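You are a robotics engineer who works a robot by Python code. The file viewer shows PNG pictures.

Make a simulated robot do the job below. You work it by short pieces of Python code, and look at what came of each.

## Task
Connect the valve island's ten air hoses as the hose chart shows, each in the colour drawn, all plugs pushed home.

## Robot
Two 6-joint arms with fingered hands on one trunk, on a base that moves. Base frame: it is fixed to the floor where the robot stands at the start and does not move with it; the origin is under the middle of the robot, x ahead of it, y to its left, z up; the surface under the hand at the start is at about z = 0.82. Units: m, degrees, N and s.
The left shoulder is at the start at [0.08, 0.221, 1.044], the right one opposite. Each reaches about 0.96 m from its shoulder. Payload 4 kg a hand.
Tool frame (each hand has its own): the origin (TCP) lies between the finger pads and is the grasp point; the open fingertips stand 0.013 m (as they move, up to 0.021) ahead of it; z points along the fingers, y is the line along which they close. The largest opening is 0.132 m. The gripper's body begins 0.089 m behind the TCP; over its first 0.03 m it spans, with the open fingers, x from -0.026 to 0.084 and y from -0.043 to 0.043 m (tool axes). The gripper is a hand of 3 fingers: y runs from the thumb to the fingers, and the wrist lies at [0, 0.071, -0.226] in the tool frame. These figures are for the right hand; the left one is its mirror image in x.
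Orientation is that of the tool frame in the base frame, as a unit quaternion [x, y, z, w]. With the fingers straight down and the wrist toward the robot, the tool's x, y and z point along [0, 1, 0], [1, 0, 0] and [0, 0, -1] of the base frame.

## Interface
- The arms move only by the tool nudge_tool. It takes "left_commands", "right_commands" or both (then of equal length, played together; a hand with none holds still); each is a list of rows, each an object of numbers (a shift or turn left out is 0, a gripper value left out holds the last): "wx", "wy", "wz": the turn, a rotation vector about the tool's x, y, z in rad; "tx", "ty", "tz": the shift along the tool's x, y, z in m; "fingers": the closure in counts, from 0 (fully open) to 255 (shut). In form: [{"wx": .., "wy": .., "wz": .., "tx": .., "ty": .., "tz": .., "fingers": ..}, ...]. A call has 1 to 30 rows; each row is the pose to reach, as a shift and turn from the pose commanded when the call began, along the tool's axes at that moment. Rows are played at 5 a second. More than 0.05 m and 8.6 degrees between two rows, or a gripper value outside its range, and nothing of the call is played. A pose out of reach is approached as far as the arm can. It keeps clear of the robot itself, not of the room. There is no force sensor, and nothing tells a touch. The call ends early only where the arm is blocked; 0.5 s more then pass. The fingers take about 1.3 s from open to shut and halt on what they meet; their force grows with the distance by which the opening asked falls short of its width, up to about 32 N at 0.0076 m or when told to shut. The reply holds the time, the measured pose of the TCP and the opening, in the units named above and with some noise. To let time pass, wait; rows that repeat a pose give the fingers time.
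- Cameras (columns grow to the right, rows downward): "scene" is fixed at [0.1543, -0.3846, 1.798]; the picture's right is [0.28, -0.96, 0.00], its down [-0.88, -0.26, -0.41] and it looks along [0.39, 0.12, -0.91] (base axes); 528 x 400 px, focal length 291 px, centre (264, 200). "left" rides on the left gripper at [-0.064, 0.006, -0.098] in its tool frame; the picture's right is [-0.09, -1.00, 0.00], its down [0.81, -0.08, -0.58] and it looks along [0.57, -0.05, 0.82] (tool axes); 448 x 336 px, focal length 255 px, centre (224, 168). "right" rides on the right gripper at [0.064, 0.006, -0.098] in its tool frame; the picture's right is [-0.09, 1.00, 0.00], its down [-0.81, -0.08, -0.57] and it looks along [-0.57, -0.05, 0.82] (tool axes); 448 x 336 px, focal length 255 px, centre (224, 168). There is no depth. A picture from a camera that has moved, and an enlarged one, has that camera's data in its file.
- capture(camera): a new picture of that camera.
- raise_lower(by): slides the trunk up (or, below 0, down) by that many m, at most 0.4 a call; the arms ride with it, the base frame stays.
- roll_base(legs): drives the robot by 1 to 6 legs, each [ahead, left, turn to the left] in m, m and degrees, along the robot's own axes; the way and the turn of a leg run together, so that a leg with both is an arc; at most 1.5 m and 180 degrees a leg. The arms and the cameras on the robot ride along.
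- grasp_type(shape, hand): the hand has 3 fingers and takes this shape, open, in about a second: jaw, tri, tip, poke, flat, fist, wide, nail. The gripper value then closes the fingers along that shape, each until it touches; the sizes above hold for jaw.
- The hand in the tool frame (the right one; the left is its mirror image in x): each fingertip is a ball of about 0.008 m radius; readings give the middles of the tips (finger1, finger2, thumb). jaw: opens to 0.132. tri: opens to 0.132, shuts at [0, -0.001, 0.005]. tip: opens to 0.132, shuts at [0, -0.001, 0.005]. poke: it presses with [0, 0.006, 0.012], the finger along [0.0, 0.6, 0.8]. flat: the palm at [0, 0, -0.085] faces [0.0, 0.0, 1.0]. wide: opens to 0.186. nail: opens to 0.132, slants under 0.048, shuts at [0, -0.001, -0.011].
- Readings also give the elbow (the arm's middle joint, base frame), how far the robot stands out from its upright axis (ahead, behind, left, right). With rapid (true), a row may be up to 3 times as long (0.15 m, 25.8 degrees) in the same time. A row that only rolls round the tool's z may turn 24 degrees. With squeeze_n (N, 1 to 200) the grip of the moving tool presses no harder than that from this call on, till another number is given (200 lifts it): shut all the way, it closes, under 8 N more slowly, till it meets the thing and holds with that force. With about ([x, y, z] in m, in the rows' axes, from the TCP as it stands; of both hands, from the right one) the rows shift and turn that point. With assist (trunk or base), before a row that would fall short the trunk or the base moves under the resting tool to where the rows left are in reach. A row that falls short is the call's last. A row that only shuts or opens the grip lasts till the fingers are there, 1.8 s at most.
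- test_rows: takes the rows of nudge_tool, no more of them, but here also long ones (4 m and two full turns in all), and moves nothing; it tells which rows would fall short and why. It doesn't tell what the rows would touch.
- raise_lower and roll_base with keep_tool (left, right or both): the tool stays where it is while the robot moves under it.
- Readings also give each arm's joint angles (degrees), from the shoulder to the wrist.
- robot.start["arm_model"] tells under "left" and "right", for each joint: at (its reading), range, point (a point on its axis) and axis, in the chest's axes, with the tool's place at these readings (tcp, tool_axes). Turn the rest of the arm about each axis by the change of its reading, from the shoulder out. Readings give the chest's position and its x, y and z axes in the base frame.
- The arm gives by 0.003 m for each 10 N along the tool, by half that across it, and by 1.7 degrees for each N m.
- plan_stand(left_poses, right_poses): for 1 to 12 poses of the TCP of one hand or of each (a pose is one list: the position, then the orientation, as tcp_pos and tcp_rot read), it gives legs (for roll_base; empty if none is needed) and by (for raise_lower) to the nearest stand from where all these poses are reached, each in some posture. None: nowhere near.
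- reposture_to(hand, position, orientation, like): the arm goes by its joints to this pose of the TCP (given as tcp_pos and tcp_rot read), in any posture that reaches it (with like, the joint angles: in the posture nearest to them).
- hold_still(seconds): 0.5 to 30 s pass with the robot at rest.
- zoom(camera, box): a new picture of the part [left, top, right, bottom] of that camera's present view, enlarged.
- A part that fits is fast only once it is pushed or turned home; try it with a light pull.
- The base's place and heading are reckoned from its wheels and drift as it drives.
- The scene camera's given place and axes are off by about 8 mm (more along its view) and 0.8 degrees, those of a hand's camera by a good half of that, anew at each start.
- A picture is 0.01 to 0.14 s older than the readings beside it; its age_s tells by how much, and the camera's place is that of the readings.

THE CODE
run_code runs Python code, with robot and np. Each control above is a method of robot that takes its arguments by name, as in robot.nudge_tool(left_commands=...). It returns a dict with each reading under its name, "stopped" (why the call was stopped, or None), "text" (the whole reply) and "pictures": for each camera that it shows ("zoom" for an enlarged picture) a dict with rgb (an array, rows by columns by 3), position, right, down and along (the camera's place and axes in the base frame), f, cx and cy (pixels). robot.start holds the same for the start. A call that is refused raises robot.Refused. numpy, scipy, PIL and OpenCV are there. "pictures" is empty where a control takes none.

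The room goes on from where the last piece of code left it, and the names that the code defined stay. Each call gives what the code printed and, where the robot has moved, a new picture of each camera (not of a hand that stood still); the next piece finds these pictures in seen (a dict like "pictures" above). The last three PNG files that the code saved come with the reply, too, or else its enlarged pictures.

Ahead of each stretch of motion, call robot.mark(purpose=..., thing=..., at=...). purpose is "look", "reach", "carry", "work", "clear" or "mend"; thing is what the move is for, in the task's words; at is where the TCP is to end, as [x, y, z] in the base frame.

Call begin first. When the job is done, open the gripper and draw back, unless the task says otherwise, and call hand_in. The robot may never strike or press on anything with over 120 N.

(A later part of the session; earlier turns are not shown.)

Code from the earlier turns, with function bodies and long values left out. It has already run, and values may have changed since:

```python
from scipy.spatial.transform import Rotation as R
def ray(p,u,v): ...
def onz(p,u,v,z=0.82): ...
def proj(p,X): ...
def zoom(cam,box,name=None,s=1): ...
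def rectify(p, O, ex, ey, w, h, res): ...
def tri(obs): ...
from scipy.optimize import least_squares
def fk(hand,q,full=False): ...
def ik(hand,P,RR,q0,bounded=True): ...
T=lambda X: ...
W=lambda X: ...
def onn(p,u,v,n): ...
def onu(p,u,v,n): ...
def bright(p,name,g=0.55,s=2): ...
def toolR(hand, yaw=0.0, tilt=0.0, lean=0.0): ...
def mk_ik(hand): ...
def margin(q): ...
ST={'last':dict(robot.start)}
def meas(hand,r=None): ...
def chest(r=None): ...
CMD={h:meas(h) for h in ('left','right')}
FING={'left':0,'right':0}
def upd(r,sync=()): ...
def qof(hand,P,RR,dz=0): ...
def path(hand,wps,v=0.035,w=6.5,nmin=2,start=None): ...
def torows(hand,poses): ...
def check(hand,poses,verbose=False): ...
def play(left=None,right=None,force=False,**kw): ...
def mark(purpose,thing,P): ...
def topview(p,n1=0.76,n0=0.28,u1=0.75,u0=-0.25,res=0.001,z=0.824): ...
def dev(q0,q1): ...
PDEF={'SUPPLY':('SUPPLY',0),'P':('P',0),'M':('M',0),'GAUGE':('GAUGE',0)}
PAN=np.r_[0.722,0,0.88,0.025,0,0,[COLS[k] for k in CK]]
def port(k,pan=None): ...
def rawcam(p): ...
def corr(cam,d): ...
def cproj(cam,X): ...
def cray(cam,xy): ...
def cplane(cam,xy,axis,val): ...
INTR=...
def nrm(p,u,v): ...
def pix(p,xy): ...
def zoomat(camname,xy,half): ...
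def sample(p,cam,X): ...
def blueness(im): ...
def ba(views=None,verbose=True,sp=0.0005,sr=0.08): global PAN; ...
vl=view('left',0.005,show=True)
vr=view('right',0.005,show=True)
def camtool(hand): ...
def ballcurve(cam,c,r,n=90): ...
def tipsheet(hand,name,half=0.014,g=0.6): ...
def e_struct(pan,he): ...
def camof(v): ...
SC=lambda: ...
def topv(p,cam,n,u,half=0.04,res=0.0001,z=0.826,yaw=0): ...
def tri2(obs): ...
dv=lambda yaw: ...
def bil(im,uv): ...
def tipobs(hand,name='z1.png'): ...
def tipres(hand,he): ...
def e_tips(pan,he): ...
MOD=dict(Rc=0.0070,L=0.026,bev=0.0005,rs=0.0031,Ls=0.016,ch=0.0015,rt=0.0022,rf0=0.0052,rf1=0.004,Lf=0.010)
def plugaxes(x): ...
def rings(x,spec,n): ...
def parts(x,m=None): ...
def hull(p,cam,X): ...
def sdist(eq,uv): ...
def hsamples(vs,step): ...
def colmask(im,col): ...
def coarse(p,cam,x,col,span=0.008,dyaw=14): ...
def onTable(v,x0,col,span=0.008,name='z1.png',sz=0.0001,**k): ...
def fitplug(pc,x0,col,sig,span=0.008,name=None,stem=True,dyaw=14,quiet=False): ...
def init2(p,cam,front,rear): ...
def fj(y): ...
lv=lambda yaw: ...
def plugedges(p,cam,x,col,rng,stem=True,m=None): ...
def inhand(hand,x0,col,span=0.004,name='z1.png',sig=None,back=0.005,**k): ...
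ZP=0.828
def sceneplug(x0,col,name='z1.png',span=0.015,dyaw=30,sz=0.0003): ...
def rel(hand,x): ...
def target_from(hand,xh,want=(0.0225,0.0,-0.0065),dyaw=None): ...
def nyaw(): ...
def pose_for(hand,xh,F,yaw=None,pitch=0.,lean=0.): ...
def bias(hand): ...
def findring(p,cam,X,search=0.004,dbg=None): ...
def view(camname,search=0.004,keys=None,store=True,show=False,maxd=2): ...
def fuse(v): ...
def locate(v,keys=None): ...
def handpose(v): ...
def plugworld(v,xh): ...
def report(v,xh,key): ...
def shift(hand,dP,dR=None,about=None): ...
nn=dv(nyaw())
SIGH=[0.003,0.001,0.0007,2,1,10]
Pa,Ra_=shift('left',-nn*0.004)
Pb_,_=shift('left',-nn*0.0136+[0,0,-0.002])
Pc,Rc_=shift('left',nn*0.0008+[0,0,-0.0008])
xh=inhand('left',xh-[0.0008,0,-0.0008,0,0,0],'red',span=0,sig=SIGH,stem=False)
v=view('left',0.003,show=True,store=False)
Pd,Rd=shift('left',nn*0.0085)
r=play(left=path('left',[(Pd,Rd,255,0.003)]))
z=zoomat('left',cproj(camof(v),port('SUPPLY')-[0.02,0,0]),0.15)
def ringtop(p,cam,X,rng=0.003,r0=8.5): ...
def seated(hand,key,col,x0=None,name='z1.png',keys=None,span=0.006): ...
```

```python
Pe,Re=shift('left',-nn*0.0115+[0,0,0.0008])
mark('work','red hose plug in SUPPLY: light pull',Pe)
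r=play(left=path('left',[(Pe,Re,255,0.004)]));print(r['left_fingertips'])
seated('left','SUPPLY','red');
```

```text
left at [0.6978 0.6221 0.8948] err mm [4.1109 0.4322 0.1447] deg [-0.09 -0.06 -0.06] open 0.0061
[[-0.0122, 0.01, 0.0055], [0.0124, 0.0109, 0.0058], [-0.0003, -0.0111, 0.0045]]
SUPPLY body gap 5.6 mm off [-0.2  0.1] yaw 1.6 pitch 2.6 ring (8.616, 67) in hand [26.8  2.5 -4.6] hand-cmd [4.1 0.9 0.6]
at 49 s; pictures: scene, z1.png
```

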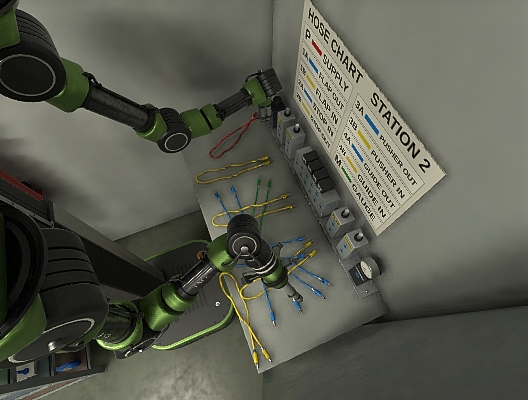

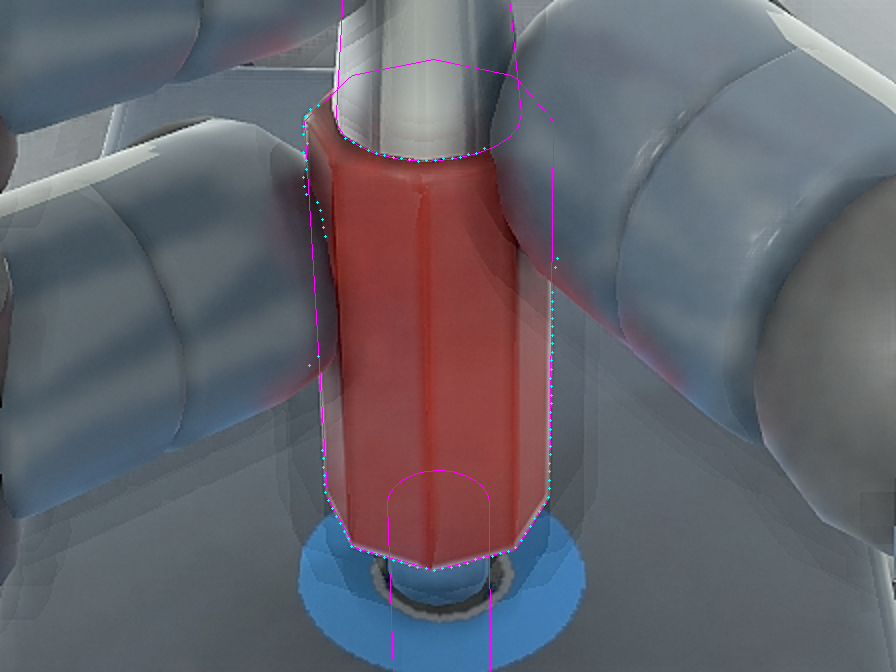

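```python
DONE={'SUPPLY':'red'}
Pn,Rn=shift('left',nn*0.003)
mark('clear','red hose plug in SUPPLY',Pn+[-0.01,0,0.03])
play(left=[(Pn,Rn,255),(Pn,Rn,210),(Pn,Rn,210)])
y1a=np.array([0.650,0.4783,ZP,-2.7,0,-15]);y1b=np.array([0.6513,0.4551,ZP,-1.8,0,-16])
XF=0.022
g=y1a[:3]-XF*dv(y1a[3]);hov=np.r_[g[:2],0.858]+0.006*lv(y1a[3])-[0.0015,0.0007,0]
Rh=toolR('left',y1a[3],1.0)
pl=path('left',[(Pn+[-0.006,0,0.022],Rn,210,0.012),(np.array([0.665,0.57,0.935]),Rh,210),(hov+[0,0.012,0.035],Rh,210),(hov,Rh,210,0.018)])
pl=[(a,b,210 if i<6 else 216) for i,(a,b,c) in enumerate(pl)]
mark('reach','yellow hose plug',hov)
r=play(left=pl);print(r['left_fingertips'])
v=view('left',0.004,show=True);fuse(v);ba(sp=0.0006)
xh=inhand('left',rel('left',y1a),'yellow',sig=[.02,.02,.002,20,.3,600])
z=zoomat('scene',cproj(SC(),port('SUPPLY')-[0.02,0,0]),0.01);bright(z,'z2.png',0.7)
```

```text
left at [0.698  0.6226 0.8949] err mm [1.2704 0.9874 0.2447] deg [-0.18  0.15 -0.06] open 0.0251
left at [0.6263 0.4869 0.8597] err mm [-0.5376  2.2491  1.7   ] deg [ 0.12  0.28 -0.04] open 0.0198
[[-0.0122, 0.0177, 0.0048], [0.0117, 0.0176, 0.005], [0.0008, -0.0191, 0.0036]]
left {'STOP OUT': [0.29, 0.82, 8.538, 120], 'GUIDE OUT': [0.08, 0.64, 8.564, 120]}
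rms 0.32 views 8
PAN [ 0.7247 -0.0131  0.8911  0.024   0.0002  0.0001] sd [1.09 3.38 1.28 0.06 1.41 1.81]
{'SUPPLY': 0.6232, 'STOP': 0.5336, 'GUIDE': 0.4534, 'P': 0.3734, '1': 0.3353, '2': 0.2973, '3': 0.2593, '4': 0.2214, 'M': 0.1834, 'FLAP': 0.1034, 'PUSHER': 0.0235, 'GAUGE': -0.0664}
left [3.8  2.82 5.87] [ 0.09 -0.28  0.26] sd [0.39 0.44 1.27] [0.16 0.17 0.15]
right [ 1.21  1.04 -1.73] [-0.2  -0.05  0.17] sd [1.89 2.42 1.92] [0.35 0.29 0.14]
scene [-8.97 -2.86 -1.25] [1.34 0.12 0.57] sd [5.64 4.45 2.46] [0.23 0.3  0.23]
view rms [0.1, 0.1, 0.3, 0.1, 0.0, 0.1, 0.0, 0.3]
view shift mm [0.5, 0.0, 0.0, 0.6, 0.3, 1.1, 0.1, 0.6]
plug [ 0.0257 -0.0081 -0.0314] yaw -3.4 pitch -0.7 roll -22 n [106, 45, 19] med res 0.19 score 0.89
at 52 s; pictures: scene, left, z1.png, z2.png
```

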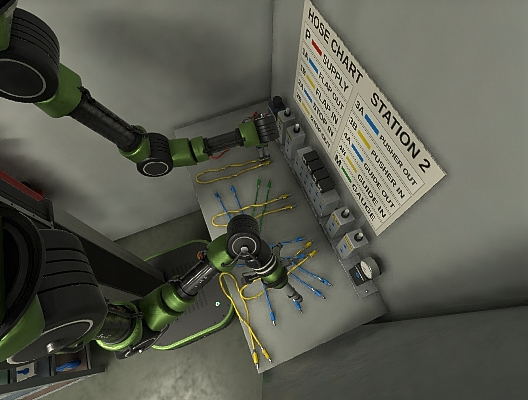

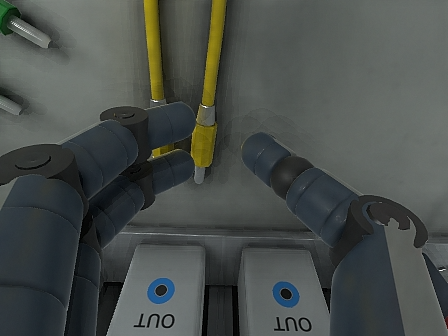

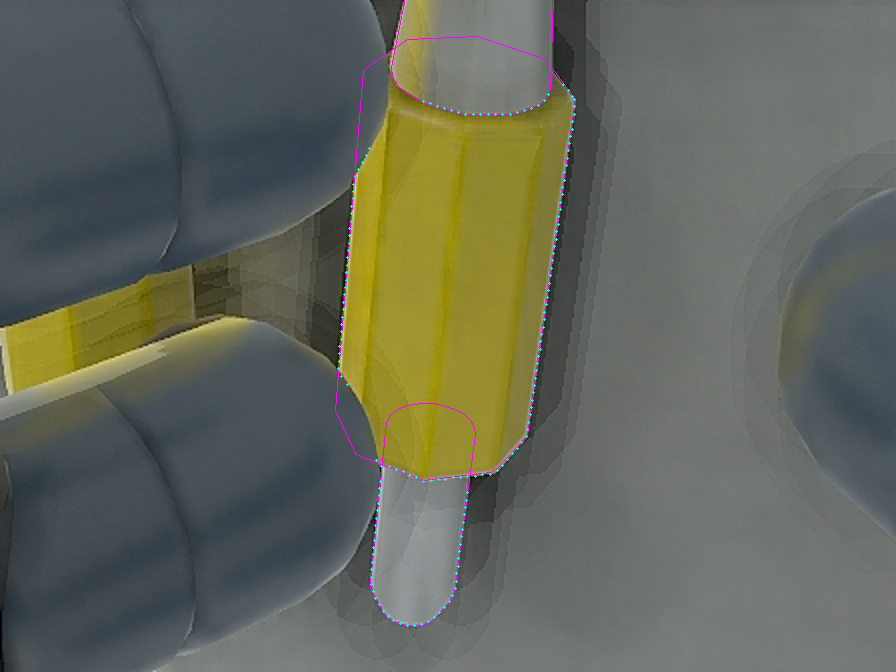

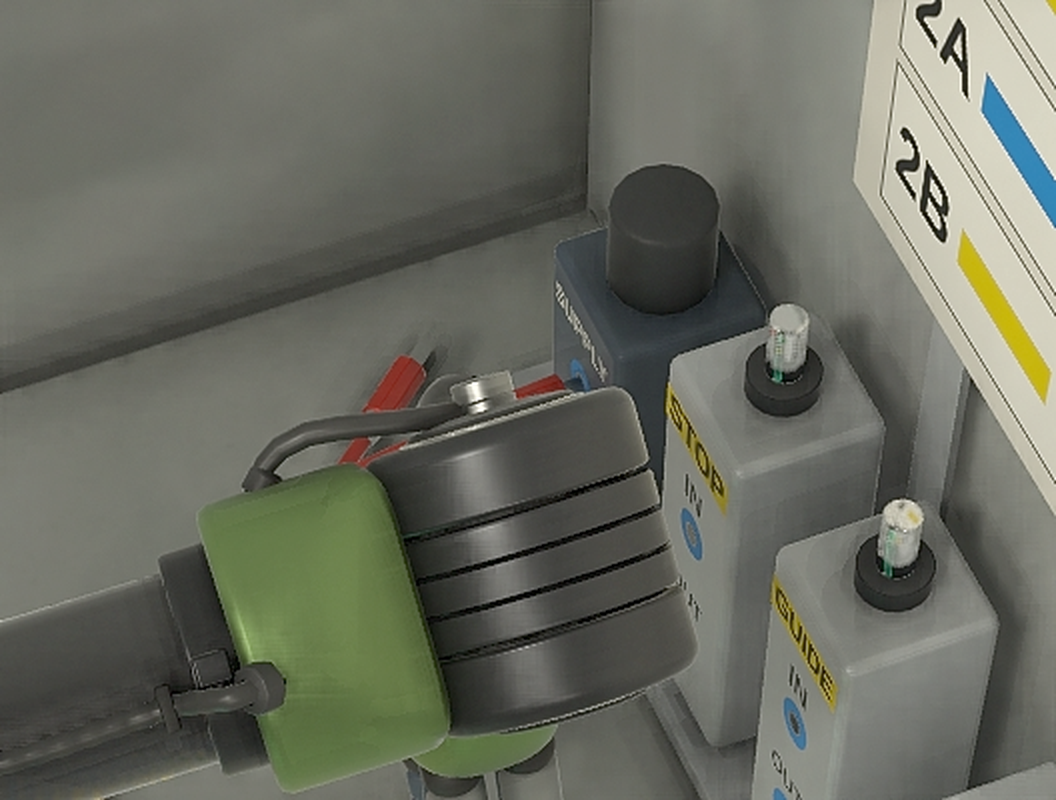

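```python
def grasp(hand,xh,col,thing,ys=None,xf=None,press=0.0018,sq=8,f=None,purpose='reach',dyaw=None):
    xf=xf or XF;yc=0.0007*(1 if hand=='left' else -1);f=f or FING[hand]
    ys=ys or [(0.012,yc),(0.0,yc)];wps=[]
    for dz,y in ys:
        g,Rg=target_from(hand,xh,(xf,y,-0.0068),dyaw);g=g+[0,0,dz-(press if dz==0 else 0)];wps.append((g,Rg,f,0.012 if not wps else 0.006))
    mark(purpose,thing,g)
    r=play(**{hand:path(hand,wps)+[(g,Rg,255)]*2},squeeze_n=sq);print(r[hand+'_fingertips'])
    return inhand(hand,[xf,y,-0.0068,0,-1,xh[5]],col,span=0.004,dyaw=8,sig=[.01,.01,.001,10,1,600])
xh=grasp('left',xh,'yellow','yellow hose plug',ys=[(0.009,-0.004),(0.004,-0.002),(0.002,0.0002),(0,0.0)])
```

```text
left at [0.6319 0.4783 0.8351] err mm [1.3051 0.6529 3.3832] deg [-0.03 -0.18  0.23] open 0.0067
[[-0.0122, 0.0098, 0.0048], [0.0119, 0.0123, 0.0057], [0.0003, -0.0146, 0.0041]]
plug [ 0.0216  0.0023 -0.0066] yaw 2.3 pitch -0.9 roll 21 n [102, 42, 20] med res 0.28 score 0.8
at 54 s; pictures: scene, left, z1.png
```

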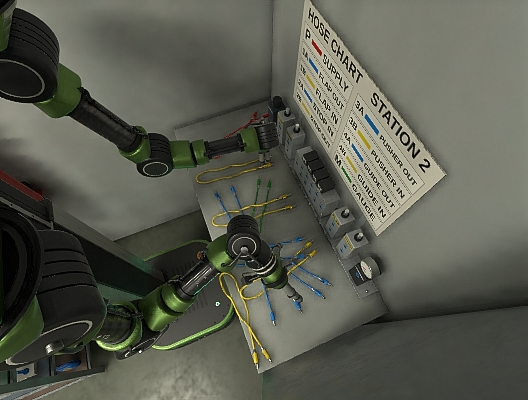

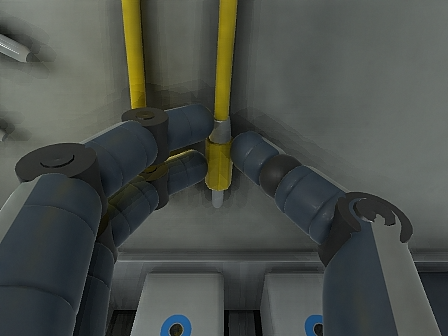

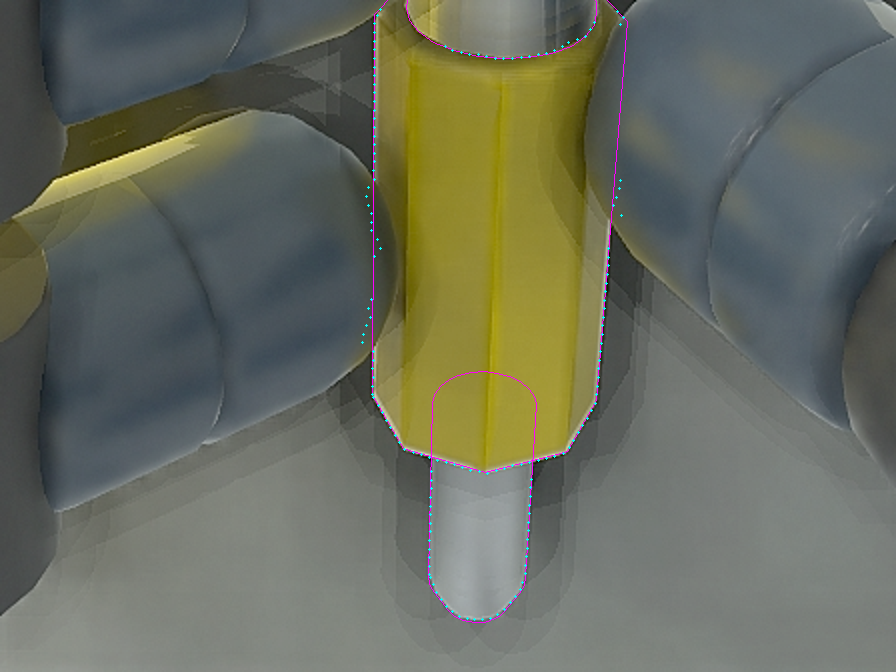

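```python
BIAS={'left':np.array([0.001,0.001,0.0006]),'right':np.zeros(3)}
def carry(hand,xh,key,col,via=(),gap=0.009,pitch=1.0,lean=0.,lift=0.016,app=0.022,v=0.028,dy=1.3):
    nn=dv(nyaw());xe=xh.copy();xe[3]+=dy*(1 if hand=='left' else -1)
    P1,R1=pose_for(hand,xe,port(key)-nn*(MOD['Ls']+gap),pitch=pitch,lean=lean);P1=P1-BIAS[hand];P0,R0=CMD[hand]
    wps=([(P0+[0,0,lift],R0,255,0.008)] if lift else [])+[(np.array(p,float),rr if rr is not None else R1,255,v) for p,rr in via]+[(P1-nn*app+[0,0,0.002],R1,255,v),(P1,R1,255,0.012)]
    pl=path(hand,wps);mark('carry',col+' hose plug to '+key,P1)
    r=play(**{hand:pl});print(r[hand+'_fingertips'])
    return aim(hand,xe,key,col)
def aim(hand,xe,key,col):
    xh=inhand(hand,xe,col,span=0.003,dyaw=4,sig=[.003,.002,.0007,4,1,600])
    v=view(hand,0.004,show=True);fuse(v);gap,lat,d=report(v,xh,key)
    return xh,gap,lat,d
xh,gap,lat,d=carry('left',xh,'STOP OUT','yellow')
```

```text
left at [0.6817 0.532  0.8726] err mm [ 0.9018 -0.2412  0.1472] deg [ 0.14  0.22 -0.22] open 0.0065
[[-0.0122, 0.0098, 0.0048], [0.0112, 0.0107, 0.0062], [0.0003, -0.0125, 0.0039]]
plug [ 0.0216  0.002  -0.0068] yaw 3.0 pitch -1.2 roll 22 n [82, 42, 20] med res 0.34 score 0.72
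left {'STOP IN': [0.56, 0.95, 8.544, 119], 'STOP OUT': [0.58, 0.97, 8.55, 112]}
STOP OUT tip gap 8.5 mm, off u 0.04 z -0.96, yaw -0.8 pitch 0.5; body gap 24.2 | hand-cmd [ 1.5  1.5 -0.1]
at 56 s; pictures: scene, left, z1.png
```

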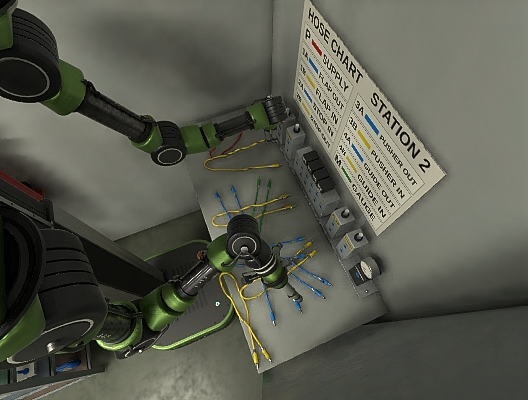

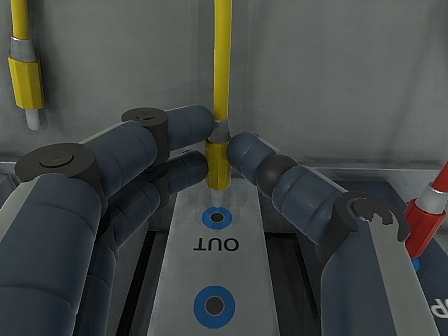

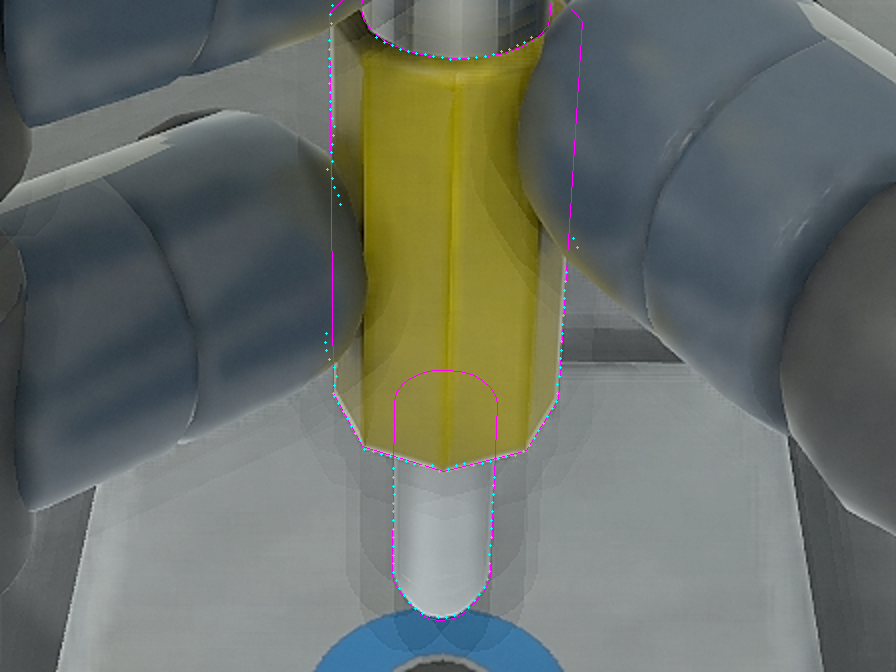

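```python
DEPTH=0.010
def push(hand,key,col,gap,lat,extra=0.0035,**kw):
    nn=dv(nyaw());P,RR=CMD[hand];Pa=P-lat+nn*max(gap-0.004,0.001);Pz=P-lat+nn*(gap+DEPTH+extra)
    pl=path(hand,[(Pa,RR,255,0.004),(Pz,RR,255,0.004)]);mark('work',col+' hose plug into '+key,Pz)
    r=play(**{hand:pl},**kw);print(r[hand+'_fingertips'])
    return seated(hand,key,col)
gp,xs,Pw=push('left','STOP OUT','yellow',gap,lat)
vv=view('left',store=False,keys=['SUPPLY']);z=zoom('left',(370,170,448,280));bright(z,'z2.png',0.7)
```

```text
left at [0.7006 0.5336 0.8737] err mm [-2.2935  1.7059  0.288 ] deg [ 0.2   0.37 -0.02] open 0.0062
[[-0.0122, 0.0098, 0.0048], [0.0112, 0.0107, 0.0062], [0.0003, -0.0125, 0.0039]]
STOP OUT body gap 5.9 mm off [ 0.2 -0. ] yaw -0.8 pitch 1.8 ring (8.47, 68) in hand [20.9  1.9 -6.2] hand-cmd [-1.4  1.6 -0.4]
at 58 s; pictures: scene, left, z1.png, z2.png
```

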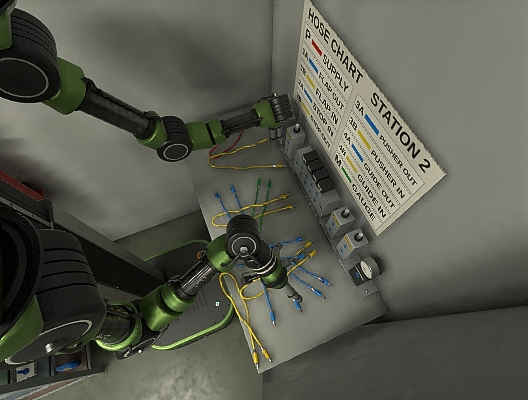

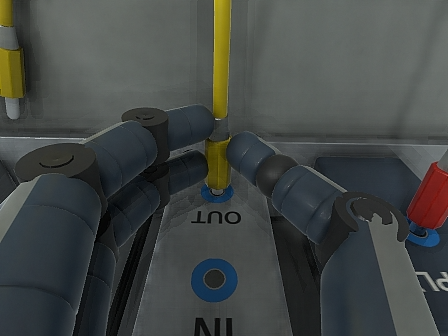

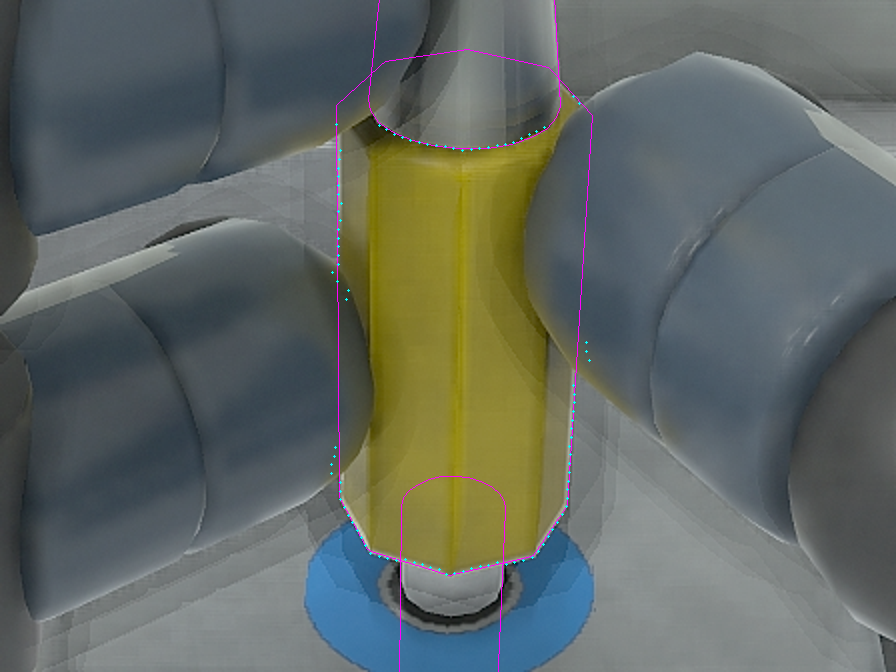

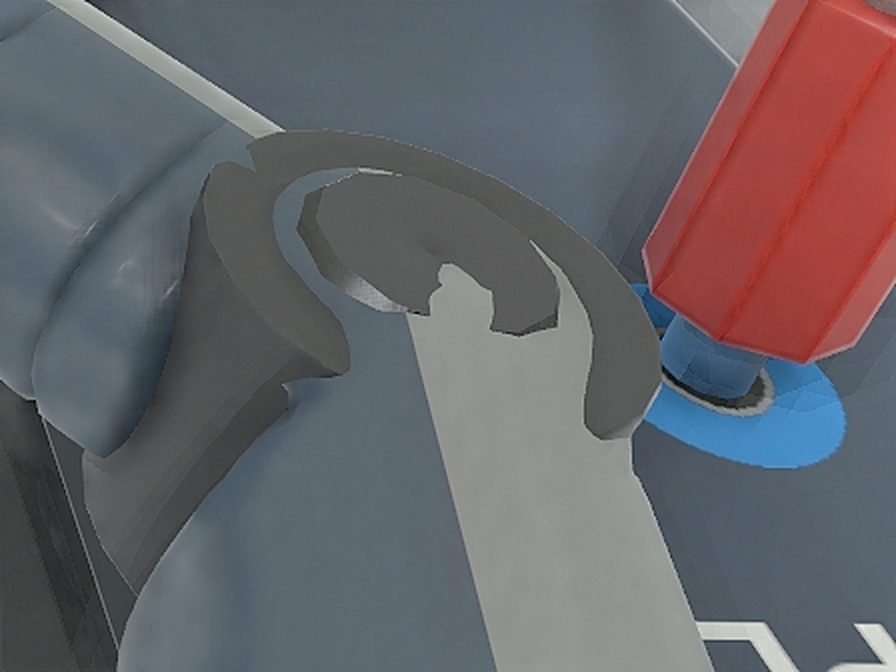

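```python
def pull(hand,key,col,d=0.0062):
    P,RR=shift(hand,-dv(nyaw())*d);mark('work',col+' hose plug in '+key+': light pull',P)
    r=play(**{hand:path(hand,[(P,RR,255,0.004)])});print(r[hand+'_fingertips'])
    return seated(hand,key,col)
gp,xs,Pw=pull('left','STOP OUT','yellow')
z=zoom('scene',(170,120,320,260),'z2.png',2)
```

```text
left at [0.6997 0.5329 0.8733] err mm [ 3.0583  0.8956 -0.112 ] deg [ 0.02 -0.09 -0.12] open 0.0061
[[-0.0122, 0.0098, 0.0048], [0.0112, 0.0107, 0.0062], [0.0003, -0.0125, 0.0039]]
STOP OUT body gap 5.6 mm off [0.2 0. ] yaw -0.3 pitch 1.9 ring (8.468, 68) in hand [22.2  2.2 -7.1] hand-cmd [3.7 1.2 0.3]
at 59 s; pictures: scene, z1.png, z2.png
```

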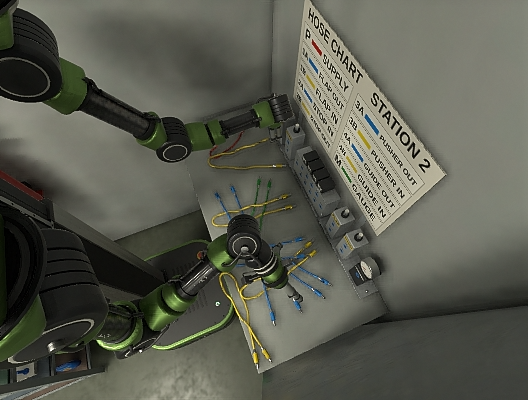

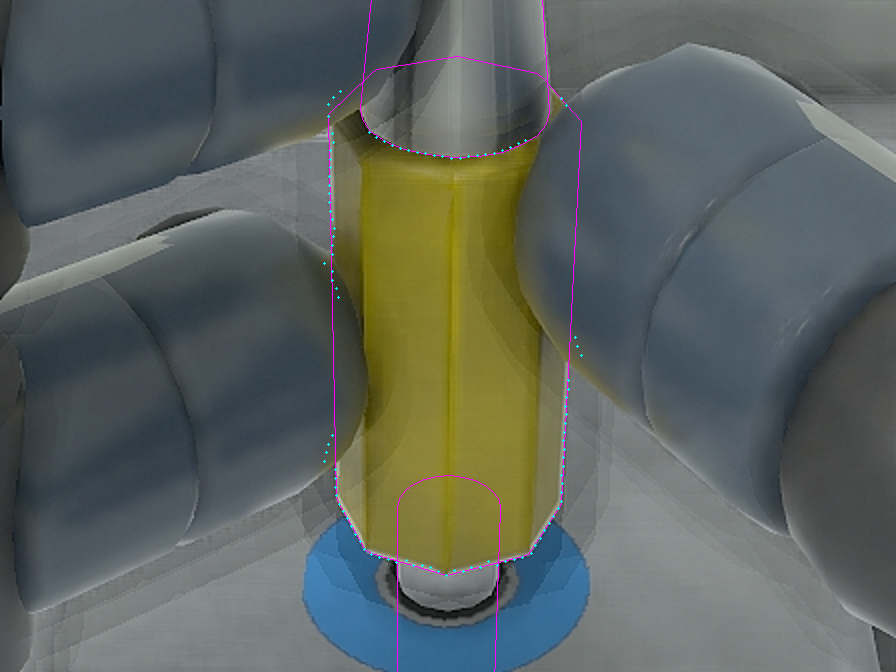

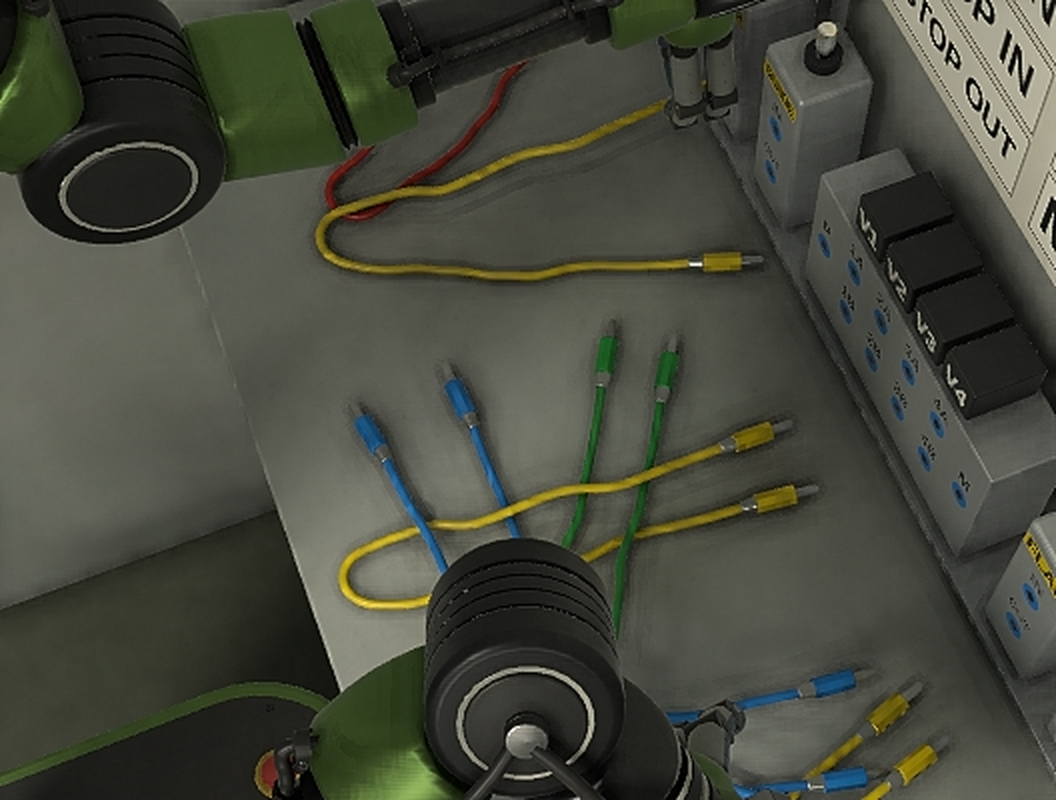

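```python
DONE['STOP OUT']='yellow';ZP=0.8287
def scenept(p,u,v,s=2,z=None): return cplane(SC(),nrm(p,u/s,v/s),2,ZP if z is None else z)
def sceneinit(p,front,rear,s=2):
    a=scenept(p,*front,s);b=scenept(p,*rear,s);d=a-b;return np.r_[a,np.degrees(np.arctan2(d[1],d[0])),0,0]
def tohover(hand,x,col,thing,via=(),release=True,off=0.,zh=0.856,f=216,up=0.024,v=0.03,purpose='reach',other=None,tilt=1.0):
    nn=dv(nyaw());P0,R0=CMD[hand];pre=[];wps=[];start=None
    if release:
        Pn=P0+nn*0.002;mark('clear','plug pushed home',Pn+[-0.006,0,up])
        play(**{hand:[(Pn,R0,212),(Pn,R0,212)]});wps=[(Pn+[-0.005,0,up],R0,212,0.012)]
    g=x[:3]-XF*dv(x[3]);hov=np.r_[g[:2],zh]+off*lv(x[3])-BIAS[hand];Rh=toolR(hand,x[3],tilt)
    wps+=[(np.array(p,float),Rh if rr is None else rr,212,v) for p,rr in via]+[(hov,Rh,212,0.018)]
    pl=path(hand,wps);f0=FING[hand]
    pl=[(a,b,f if (abs(f-f0)>6 and i>=2) else f0) for i,(a,b,c) in enumerate(pl)]
    mark(purpose,thing,hov);r=play(**{hand:pl},**(other or {}))
    v_=view(hand,0.004,show=True);fuse(v_)
    return inhand(hand,rel(hand,x),col,span=0.008,sig=[.02,.02,.002,20,.5,600],back=0.008)
y1b=sceneplug(sceneinit(z,(742,261),(703,263)),'yellow','z2.png',0.006,10)
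xh=tohover('left',y1b,'yellow','yellow hose plug',via=[((0.675,0.48,0.905),None),((0.645,0.44,0.885),None)],f=212)
```

```text
plug [0.6916 0.4182 0.8287] yaw -20.0 pitch 0.0 roll -2 n [50, 27, 0] med res 0.51 score 0.92
left at [0.6999 0.5335 0.8744] err mm [1.2806 1.514  0.988 ] deg [-0.03  0.02 -0.12] open 0.0233
left at [0.6709 0.4245 0.8578] err mm [ 0.9744 -0.1906  2.4   ] deg [0.   0.01 0.19] open 0.0234
left {'P': [-0.55, 1.17, 8.509, 120], 'GUIDE OUT': [-1.05, 1.23, 8.489, 120]}
plug [ 0.0219  0.001  -0.0285] yaw -1.2 pitch -0.8 roll -14 n [133, 46, 24] med res 0.19 score 0.95
at 63 s; pictures: scene, left, z2.png, z1.png
```

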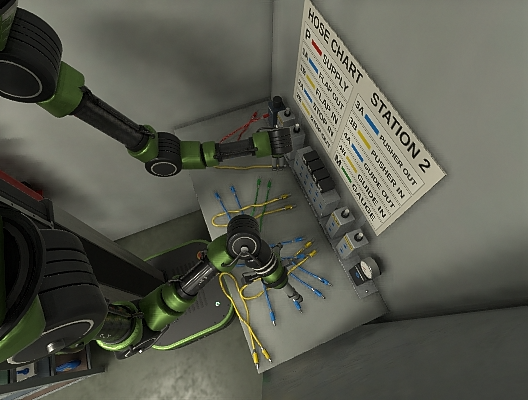

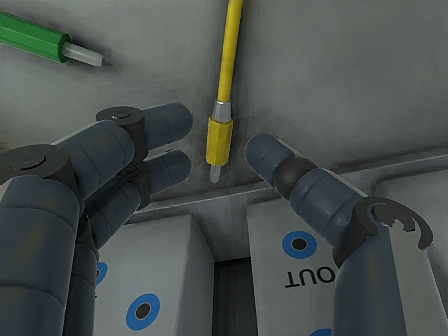

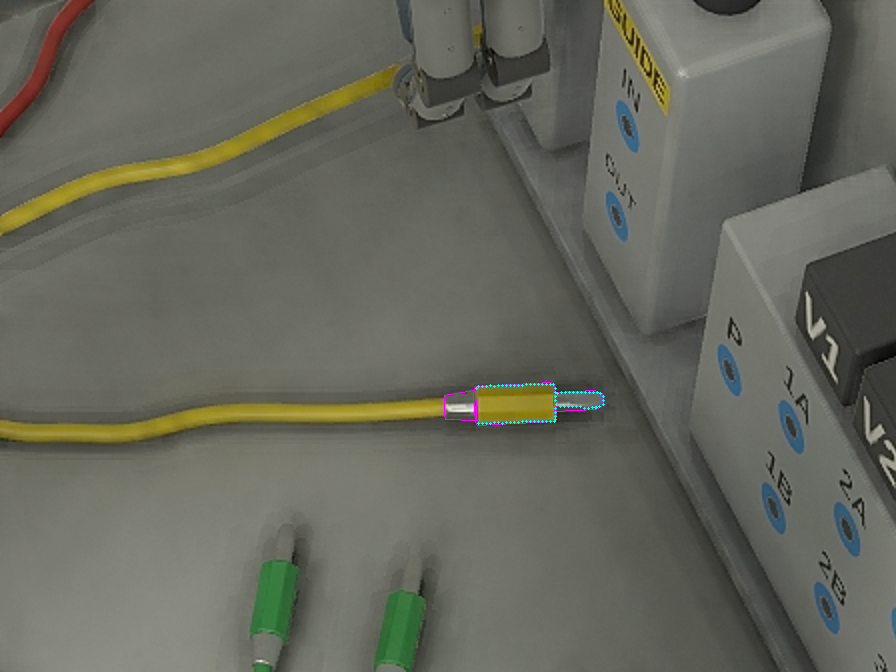

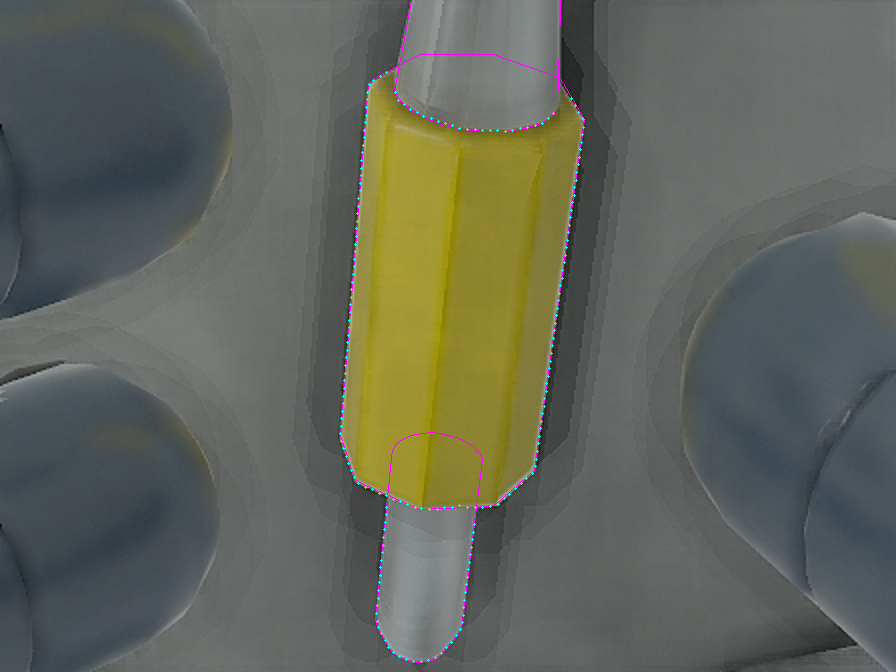

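```python
def zpic(box,cam='scene'):
    f,cx,cy,w,h=INTR[cam];s=min(w/(box[2]-box[0]),h/(box[3]-box[1]));c=((box[0]+box[2])/2,(box[1]+box[3])/2)
    return dict(f=f*s,cx=w/2+(cx-c[0])*s,cy=h/2+(cy-c[1])*s)
def intool(v,cam,mirror):
    P,RR=v['tcp'];M=np.diag([-1,1,1]) if mirror else np.eye(3);return M@RR.T@(cam[0]-P),M@RR.T@cam[1]
pL=zpic((195,85,275,185));pR=zpic((210,215,320,320))
for a,b in [((695,362),(708,362))]:
    print(tri2([(intool(vl,SC(),False),nrm(pL,a[0]/2,a[1]/2)),(intool(vr,SC(),True),nrm(pR,b[0]/2,b[1]/2))]))
def handspheres(hand,f):
    o=0.008+max(0.0065,0.0659-0.00026*f);out=[]   # left-hand tool frame (+x ahead)
    k=(o-0.02)
    for x,s in ((0.012,1),(-0.012,1),(0,-1)):
        ch=np.array([[x,s*o,0.005,0.0082],[x,s*(0.033+0.8*k),-0.019,0.0095],[x,s*(0.044+0.55*k),-0.049,0.0115],[x,s*0.035,-0.088,0.012]])
        for a,b in zip(ch,ch[1:]): out+=[a+(b-a)*t for t in np.linspace(0,1,5)]
    for y in (-0.02,0,0.02): out.append([0,y,-0.113,0.026])
    out+=[[0,0,-0.145,0.034],[0,0.026,-0.172,0.04],[0,0.0707,-0.2256,0.056],[0.036,0.01,-0.135,0.012],[-0.064,0.006,-0.108,0.021],[-0.04,0.006,-0.125,0.015]]
    out=np.array(out)
    if hand=='right': out[:,0]*=-1
    return out
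def boxes():
    B={}
    for k,hw,top in (('SUPPLY',0.028,0.944),('STOP OUT',0.0245,0.975),('GUIDE OUT',0.0245,0.975),('FLAP OUT',0.0245,0.975),('PUSHER OUT',0.0245,0.975),('GAUGE',0.028,0.925)):
        S=port(k);B[k.split()[0]]=([S[0],S[1]-hw,0.8],[S[0]+0.055,S[1]+hw,top])
    S=(port('P')+port('M'))/2;B['island']=([S[0],S[1]-0.114,0.8],[S[0]+0.055,S[1]+0.114,0.95]);B['valves']=([S[0]+0.006,S[1]-0.075,0.9],[S[0]+0.05,S[1]+0.075,0.977])
    S=port('GAUGE');B['dial']=([S[0]+0.003,S[1]-0.032,0.92],[S[0]+0.04,S[1]+0.032,0.992])
    B['plate']=([PAN[0]-0.015,-0.13,0.8],[0.79,0.69,0.829]);B['chart']=([PAN[0]+0.056,-0.3,0.8],[1,0.8,2]);B['lwall']=([-1,0.752,0],[1,1,2]);B['rwall']=([0.33,-1,0],[1,-0.228,2])
    for k in DONE:
        S=port(k);B['plug '+k]=(S-[0.045,0.006,0.006],S+[0,0.006,0.006])
    return B
def clearance(hand,poses,skip=()):
    B={k:b for k,b in boxes().items() if k not in skip};lo=np.array([b[0] for b in B.values()]);hi=np.array([b[1] for b in B.values()]);best=np.full(len(B),9.)
    for P,RR,f in poses:
        s=handspheres(hand,f);C=s[:,:3]@RR.T+P;d=np.linalg.norm(np.maximum(np.maximum(lo[None]-C[:,None],C[:,None]-hi[None]),0),axis=2)-s[:,3:4];best=np.minimum(best,d.min(0))
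    return {k:round(float(b*1e3),1) for k,b in zip(B,best) if b<0.015}
g,Rg=target_from('left',xh,(0.022,0.0007,-0.0068));print(g,clearance('left',[(g,Rg,212)]))
```

```text
(array([ 0.0403,  0.0002, -0.1239]), array([2.3637, 2.3637]))
[0.6704 0.4253 0.8337] {}
at 63 s; pictures: none, as the robot has not moved
```

```python
_hs=handspheres
def handspheres(hand,f):
    s=_hs(hand,f);s[-3]=[0.033*(1 if hand=='left' else -1),0,-0.124,0.012];return s
_play=play
def play(left=None,right=None,skip=(),mind=-1.5,**kw):
    for h,p in (('left',left),('right',right)):
        if p is not None:
            c=clearance(h,p,skip);
            if c: print(h,'near:',c)
            if c and min(c.values())<mind: raise Exception('too near')
    return _play(left=left,right=right,**kw)
xh=grasp('left',xh,'yellow','yellow hose plug')
assert abs(xh[2]+0.0068)<0.0015
xh,gap,lat,d=carry('left',xh,'2B','yellow',via=[((0.66,0.37,0.868),None)])
```

```text
left at [0.6716 0.4245 0.8346] err mm [ 1.2673 -0.8103  2.6665] deg [ 0.27 -0.04 -0.33] open 0.008
[[-0.0118, 0.0113, 0.0052], [0.0126, 0.0118, 0.0067], [-0.0003, -0.0133, 0.0043]]
plug [ 0.0216  0.0025 -0.0065] yaw 3.3 pitch -0.8 roll -13 n [106, 42, 27] med res 0.35 score 0.82
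left at [0.6787 0.2963 0.8727] err mm [1.0048 0.0951 0.3863] deg [0.03 0.32 0.02] open 0.0087
[[-0.0121, 0.0097, 0.0049], [0.0119, 0.0107, 0.0048], [-0.0002, -0.013, 0.0036]]
plug [ 0.0219  0.0021 -0.0065] yaw 2.5 pitch -0.6 roll -11 n [76, 42, 20] med res 0.36 score 0.7
left {'1A': [0.2, 0.77, 8.475, 80], '1B': [0.37, 0.98, 8.593, 55], '2A': [0.38, 0.78, 8.51, 120], '2B': [0.43, 1.05, 8.498, 108], '3A': [0.58, 0.77, 8.513, 98], '3B': [0.71, 1.08, 8.431, 65]}
2B tip gap 8.3 mm, off u -1.91 z -0.39, yaw -2.2 pitch 0.9; body gap 24.0 | hand-cmd [1.4 0.2 0.1]
at 68 s; pictures: scene, left, z1.png
```

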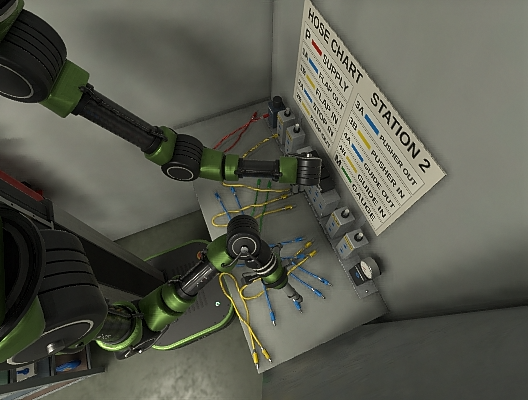

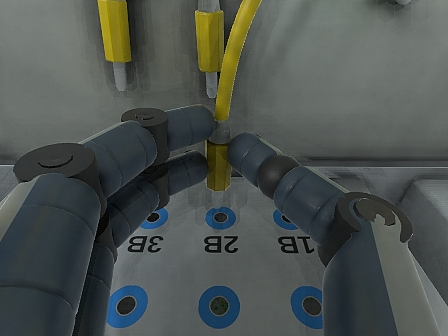

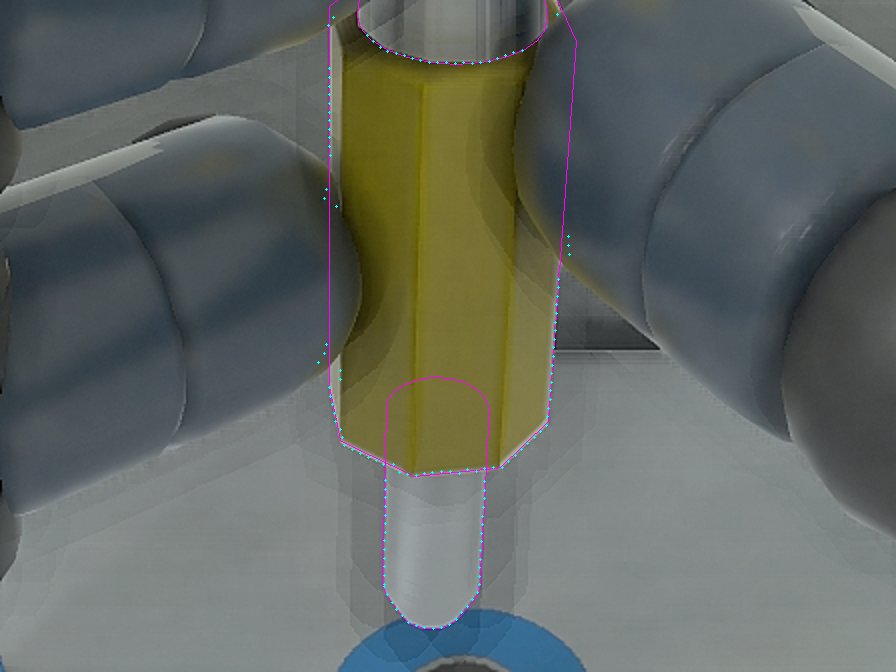

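```python
def push(hand,key,col,xh,gap,lat,d,extra=0.0035,pitch=1.0,skip=(),**kw):
    nn=dv(nyaw());P,RR=CMD[hand];Hh=RR@toolR(hand).T;tip=P+Hh@(xh[:3]+plugaxes(xh)[:,0]*MOD['Ls'])
    want=plugaxes([0,0,0,nyaw(),pitch,0])[:,0];dR=R.from_rotvec(np.cross(d,want)).as_matrix()
    P,RR=shift(hand,-lat,dR,tip);Pa=P+nn*max(gap-0.004,0.001);Pz=P+nn*(gap+DEPTH+extra)
    pl=path(hand,[(Pa,RR,255,0.004),(Pz,RR,255,0.004)]);mark('work',col+' hose plug into '+key,Pz)
    c=clearance(hand,[(Pz+BIAS[hand]-nn*extra,RR,255)]);print('at home:',c)
    r=play(**{hand:pl},mind=-6,**kw);print(r[hand+'_fingertips'])
    return seated(hand,key,col)
def pull(hand,key,col,d=0.0062):
    P,RR=shift(hand,-dv(nyaw())*d);mark('work',col+' hose plug in '+key+': light pull',P)
    r=play(**{hand:path(hand,[(P,RR,255,0.004)])},mind=-6)
    return seated(hand,key,col,name='z2.png')
gp,xs,Pw=push('left','2B','yellow',xh,gap,lat,d)
if gp<0.0068: gp,xs,Pw=pull('left','2B','yellow')
```

```text
at home: {'island': 8.5, 'valves': 9.9}
left near: {'island': 6.0, 'valves': 8.8}
left at [0.6974 0.2965 0.8718] err mm [-2.1699  0.1239 -0.8288] deg [-0.03  0.28 -0.24] open 0.0086
[[-0.0121, 0.0097, 0.0049], [0.0119, 0.0107, 0.0048], [-0.0002, -0.013, 0.0036]]
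2B body gap 6.9 mm off [0.2 0. ] yaw -0.3 pitch 2.8 ring (8.511, 68) in hand [20.6  2.1 -5.6] hand-cmd [-2.   0.5 -0.4]
at 70 s; pictures: scene, left, z1.png
```

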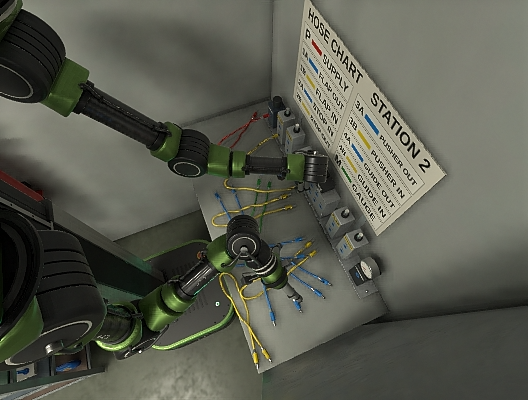

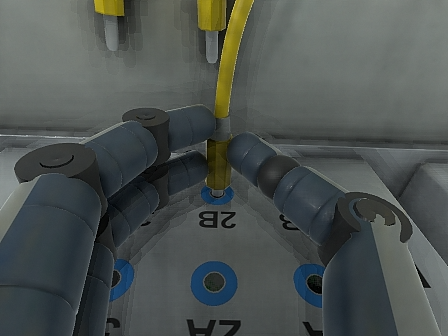

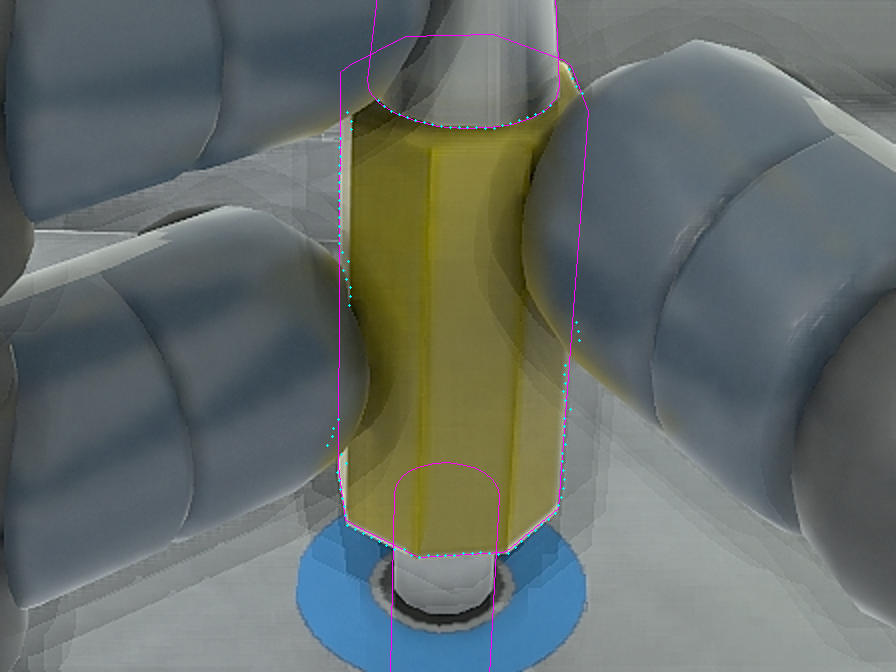

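```python
def more(hand,key,col,d=0.0022,sq=16,dz=0.):
    P,RR=shift(hand,dv(nyaw())*d+[0,0,dz]);P0=CMD[hand][0];mark('work',col+' hose plug into '+key,P)
    r=play(**{hand:[(P0,RR,255),((P0+P)/2,RR,255),(P,RR,255)]},mind=-8,squeeze_n=sq);print(r[hand+'_fingertips'])
    return seated(hand,key,col)
gp,xs,Pw=more('left','2B','yellow',dz=0.0005)
```

```text
left near: {'island': 3.8, 'valves': 7.3}
left at [0.6985 0.296  0.873 ] err mm [-3.2484 -0.3693 -0.1288] deg [-0.02  0.54 -0.35] open 0.008
[[-0.0123, 0.009, 0.0053], [0.0119, 0.0107, 0.0048], [0.0003, -0.0119, 0.0027]]
2B body gap 6.7 mm off [0.2 0. ] yaw -0.2 pitch 2.9 ring (8.512, 68) in hand [20.3  1.9 -5.7] hand-cmd [-3.6  0.7 -0.8]
at 71 s; pictures: scene, z1.png
```

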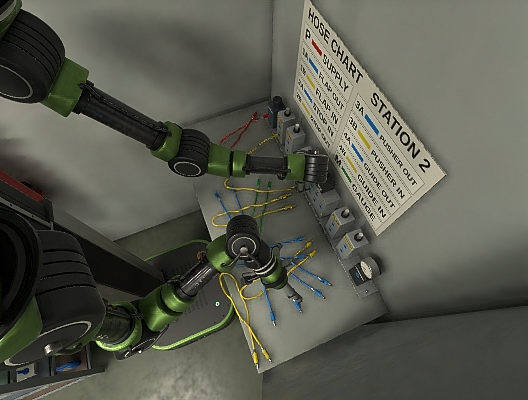

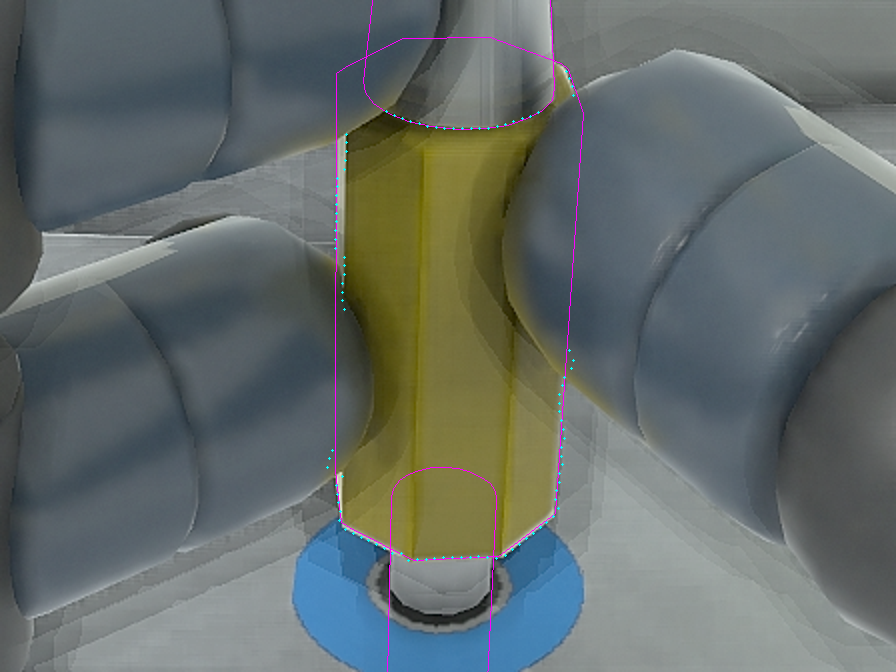

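```python
gp,xs,Pw=pull('left','2B','yellow',0.0085)
z=zoomat('scene',cproj(SC(),port('STOP OUT')-[0.02,-0.04,0]),0.01);bright(z,'z3.png',0.7)
```

```text
left near: {'island': 5.2, 'valves': 8.6}
left at [0.6968 0.2967 0.8743] err mm [3.5374 0.2634 1.1712] deg [-0.2  -0.17 -0.19] open 0.0075
2B body gap 7.2 mm off [0.2 0. ] yaw -0.1 pitch 2.5 ring (8.526, 68) in hand [21.7  2.1 -6.9] hand-cmd [2.9 0.4 0.1]
at 72 s; pictures: scene, z2.png, z3.png
```

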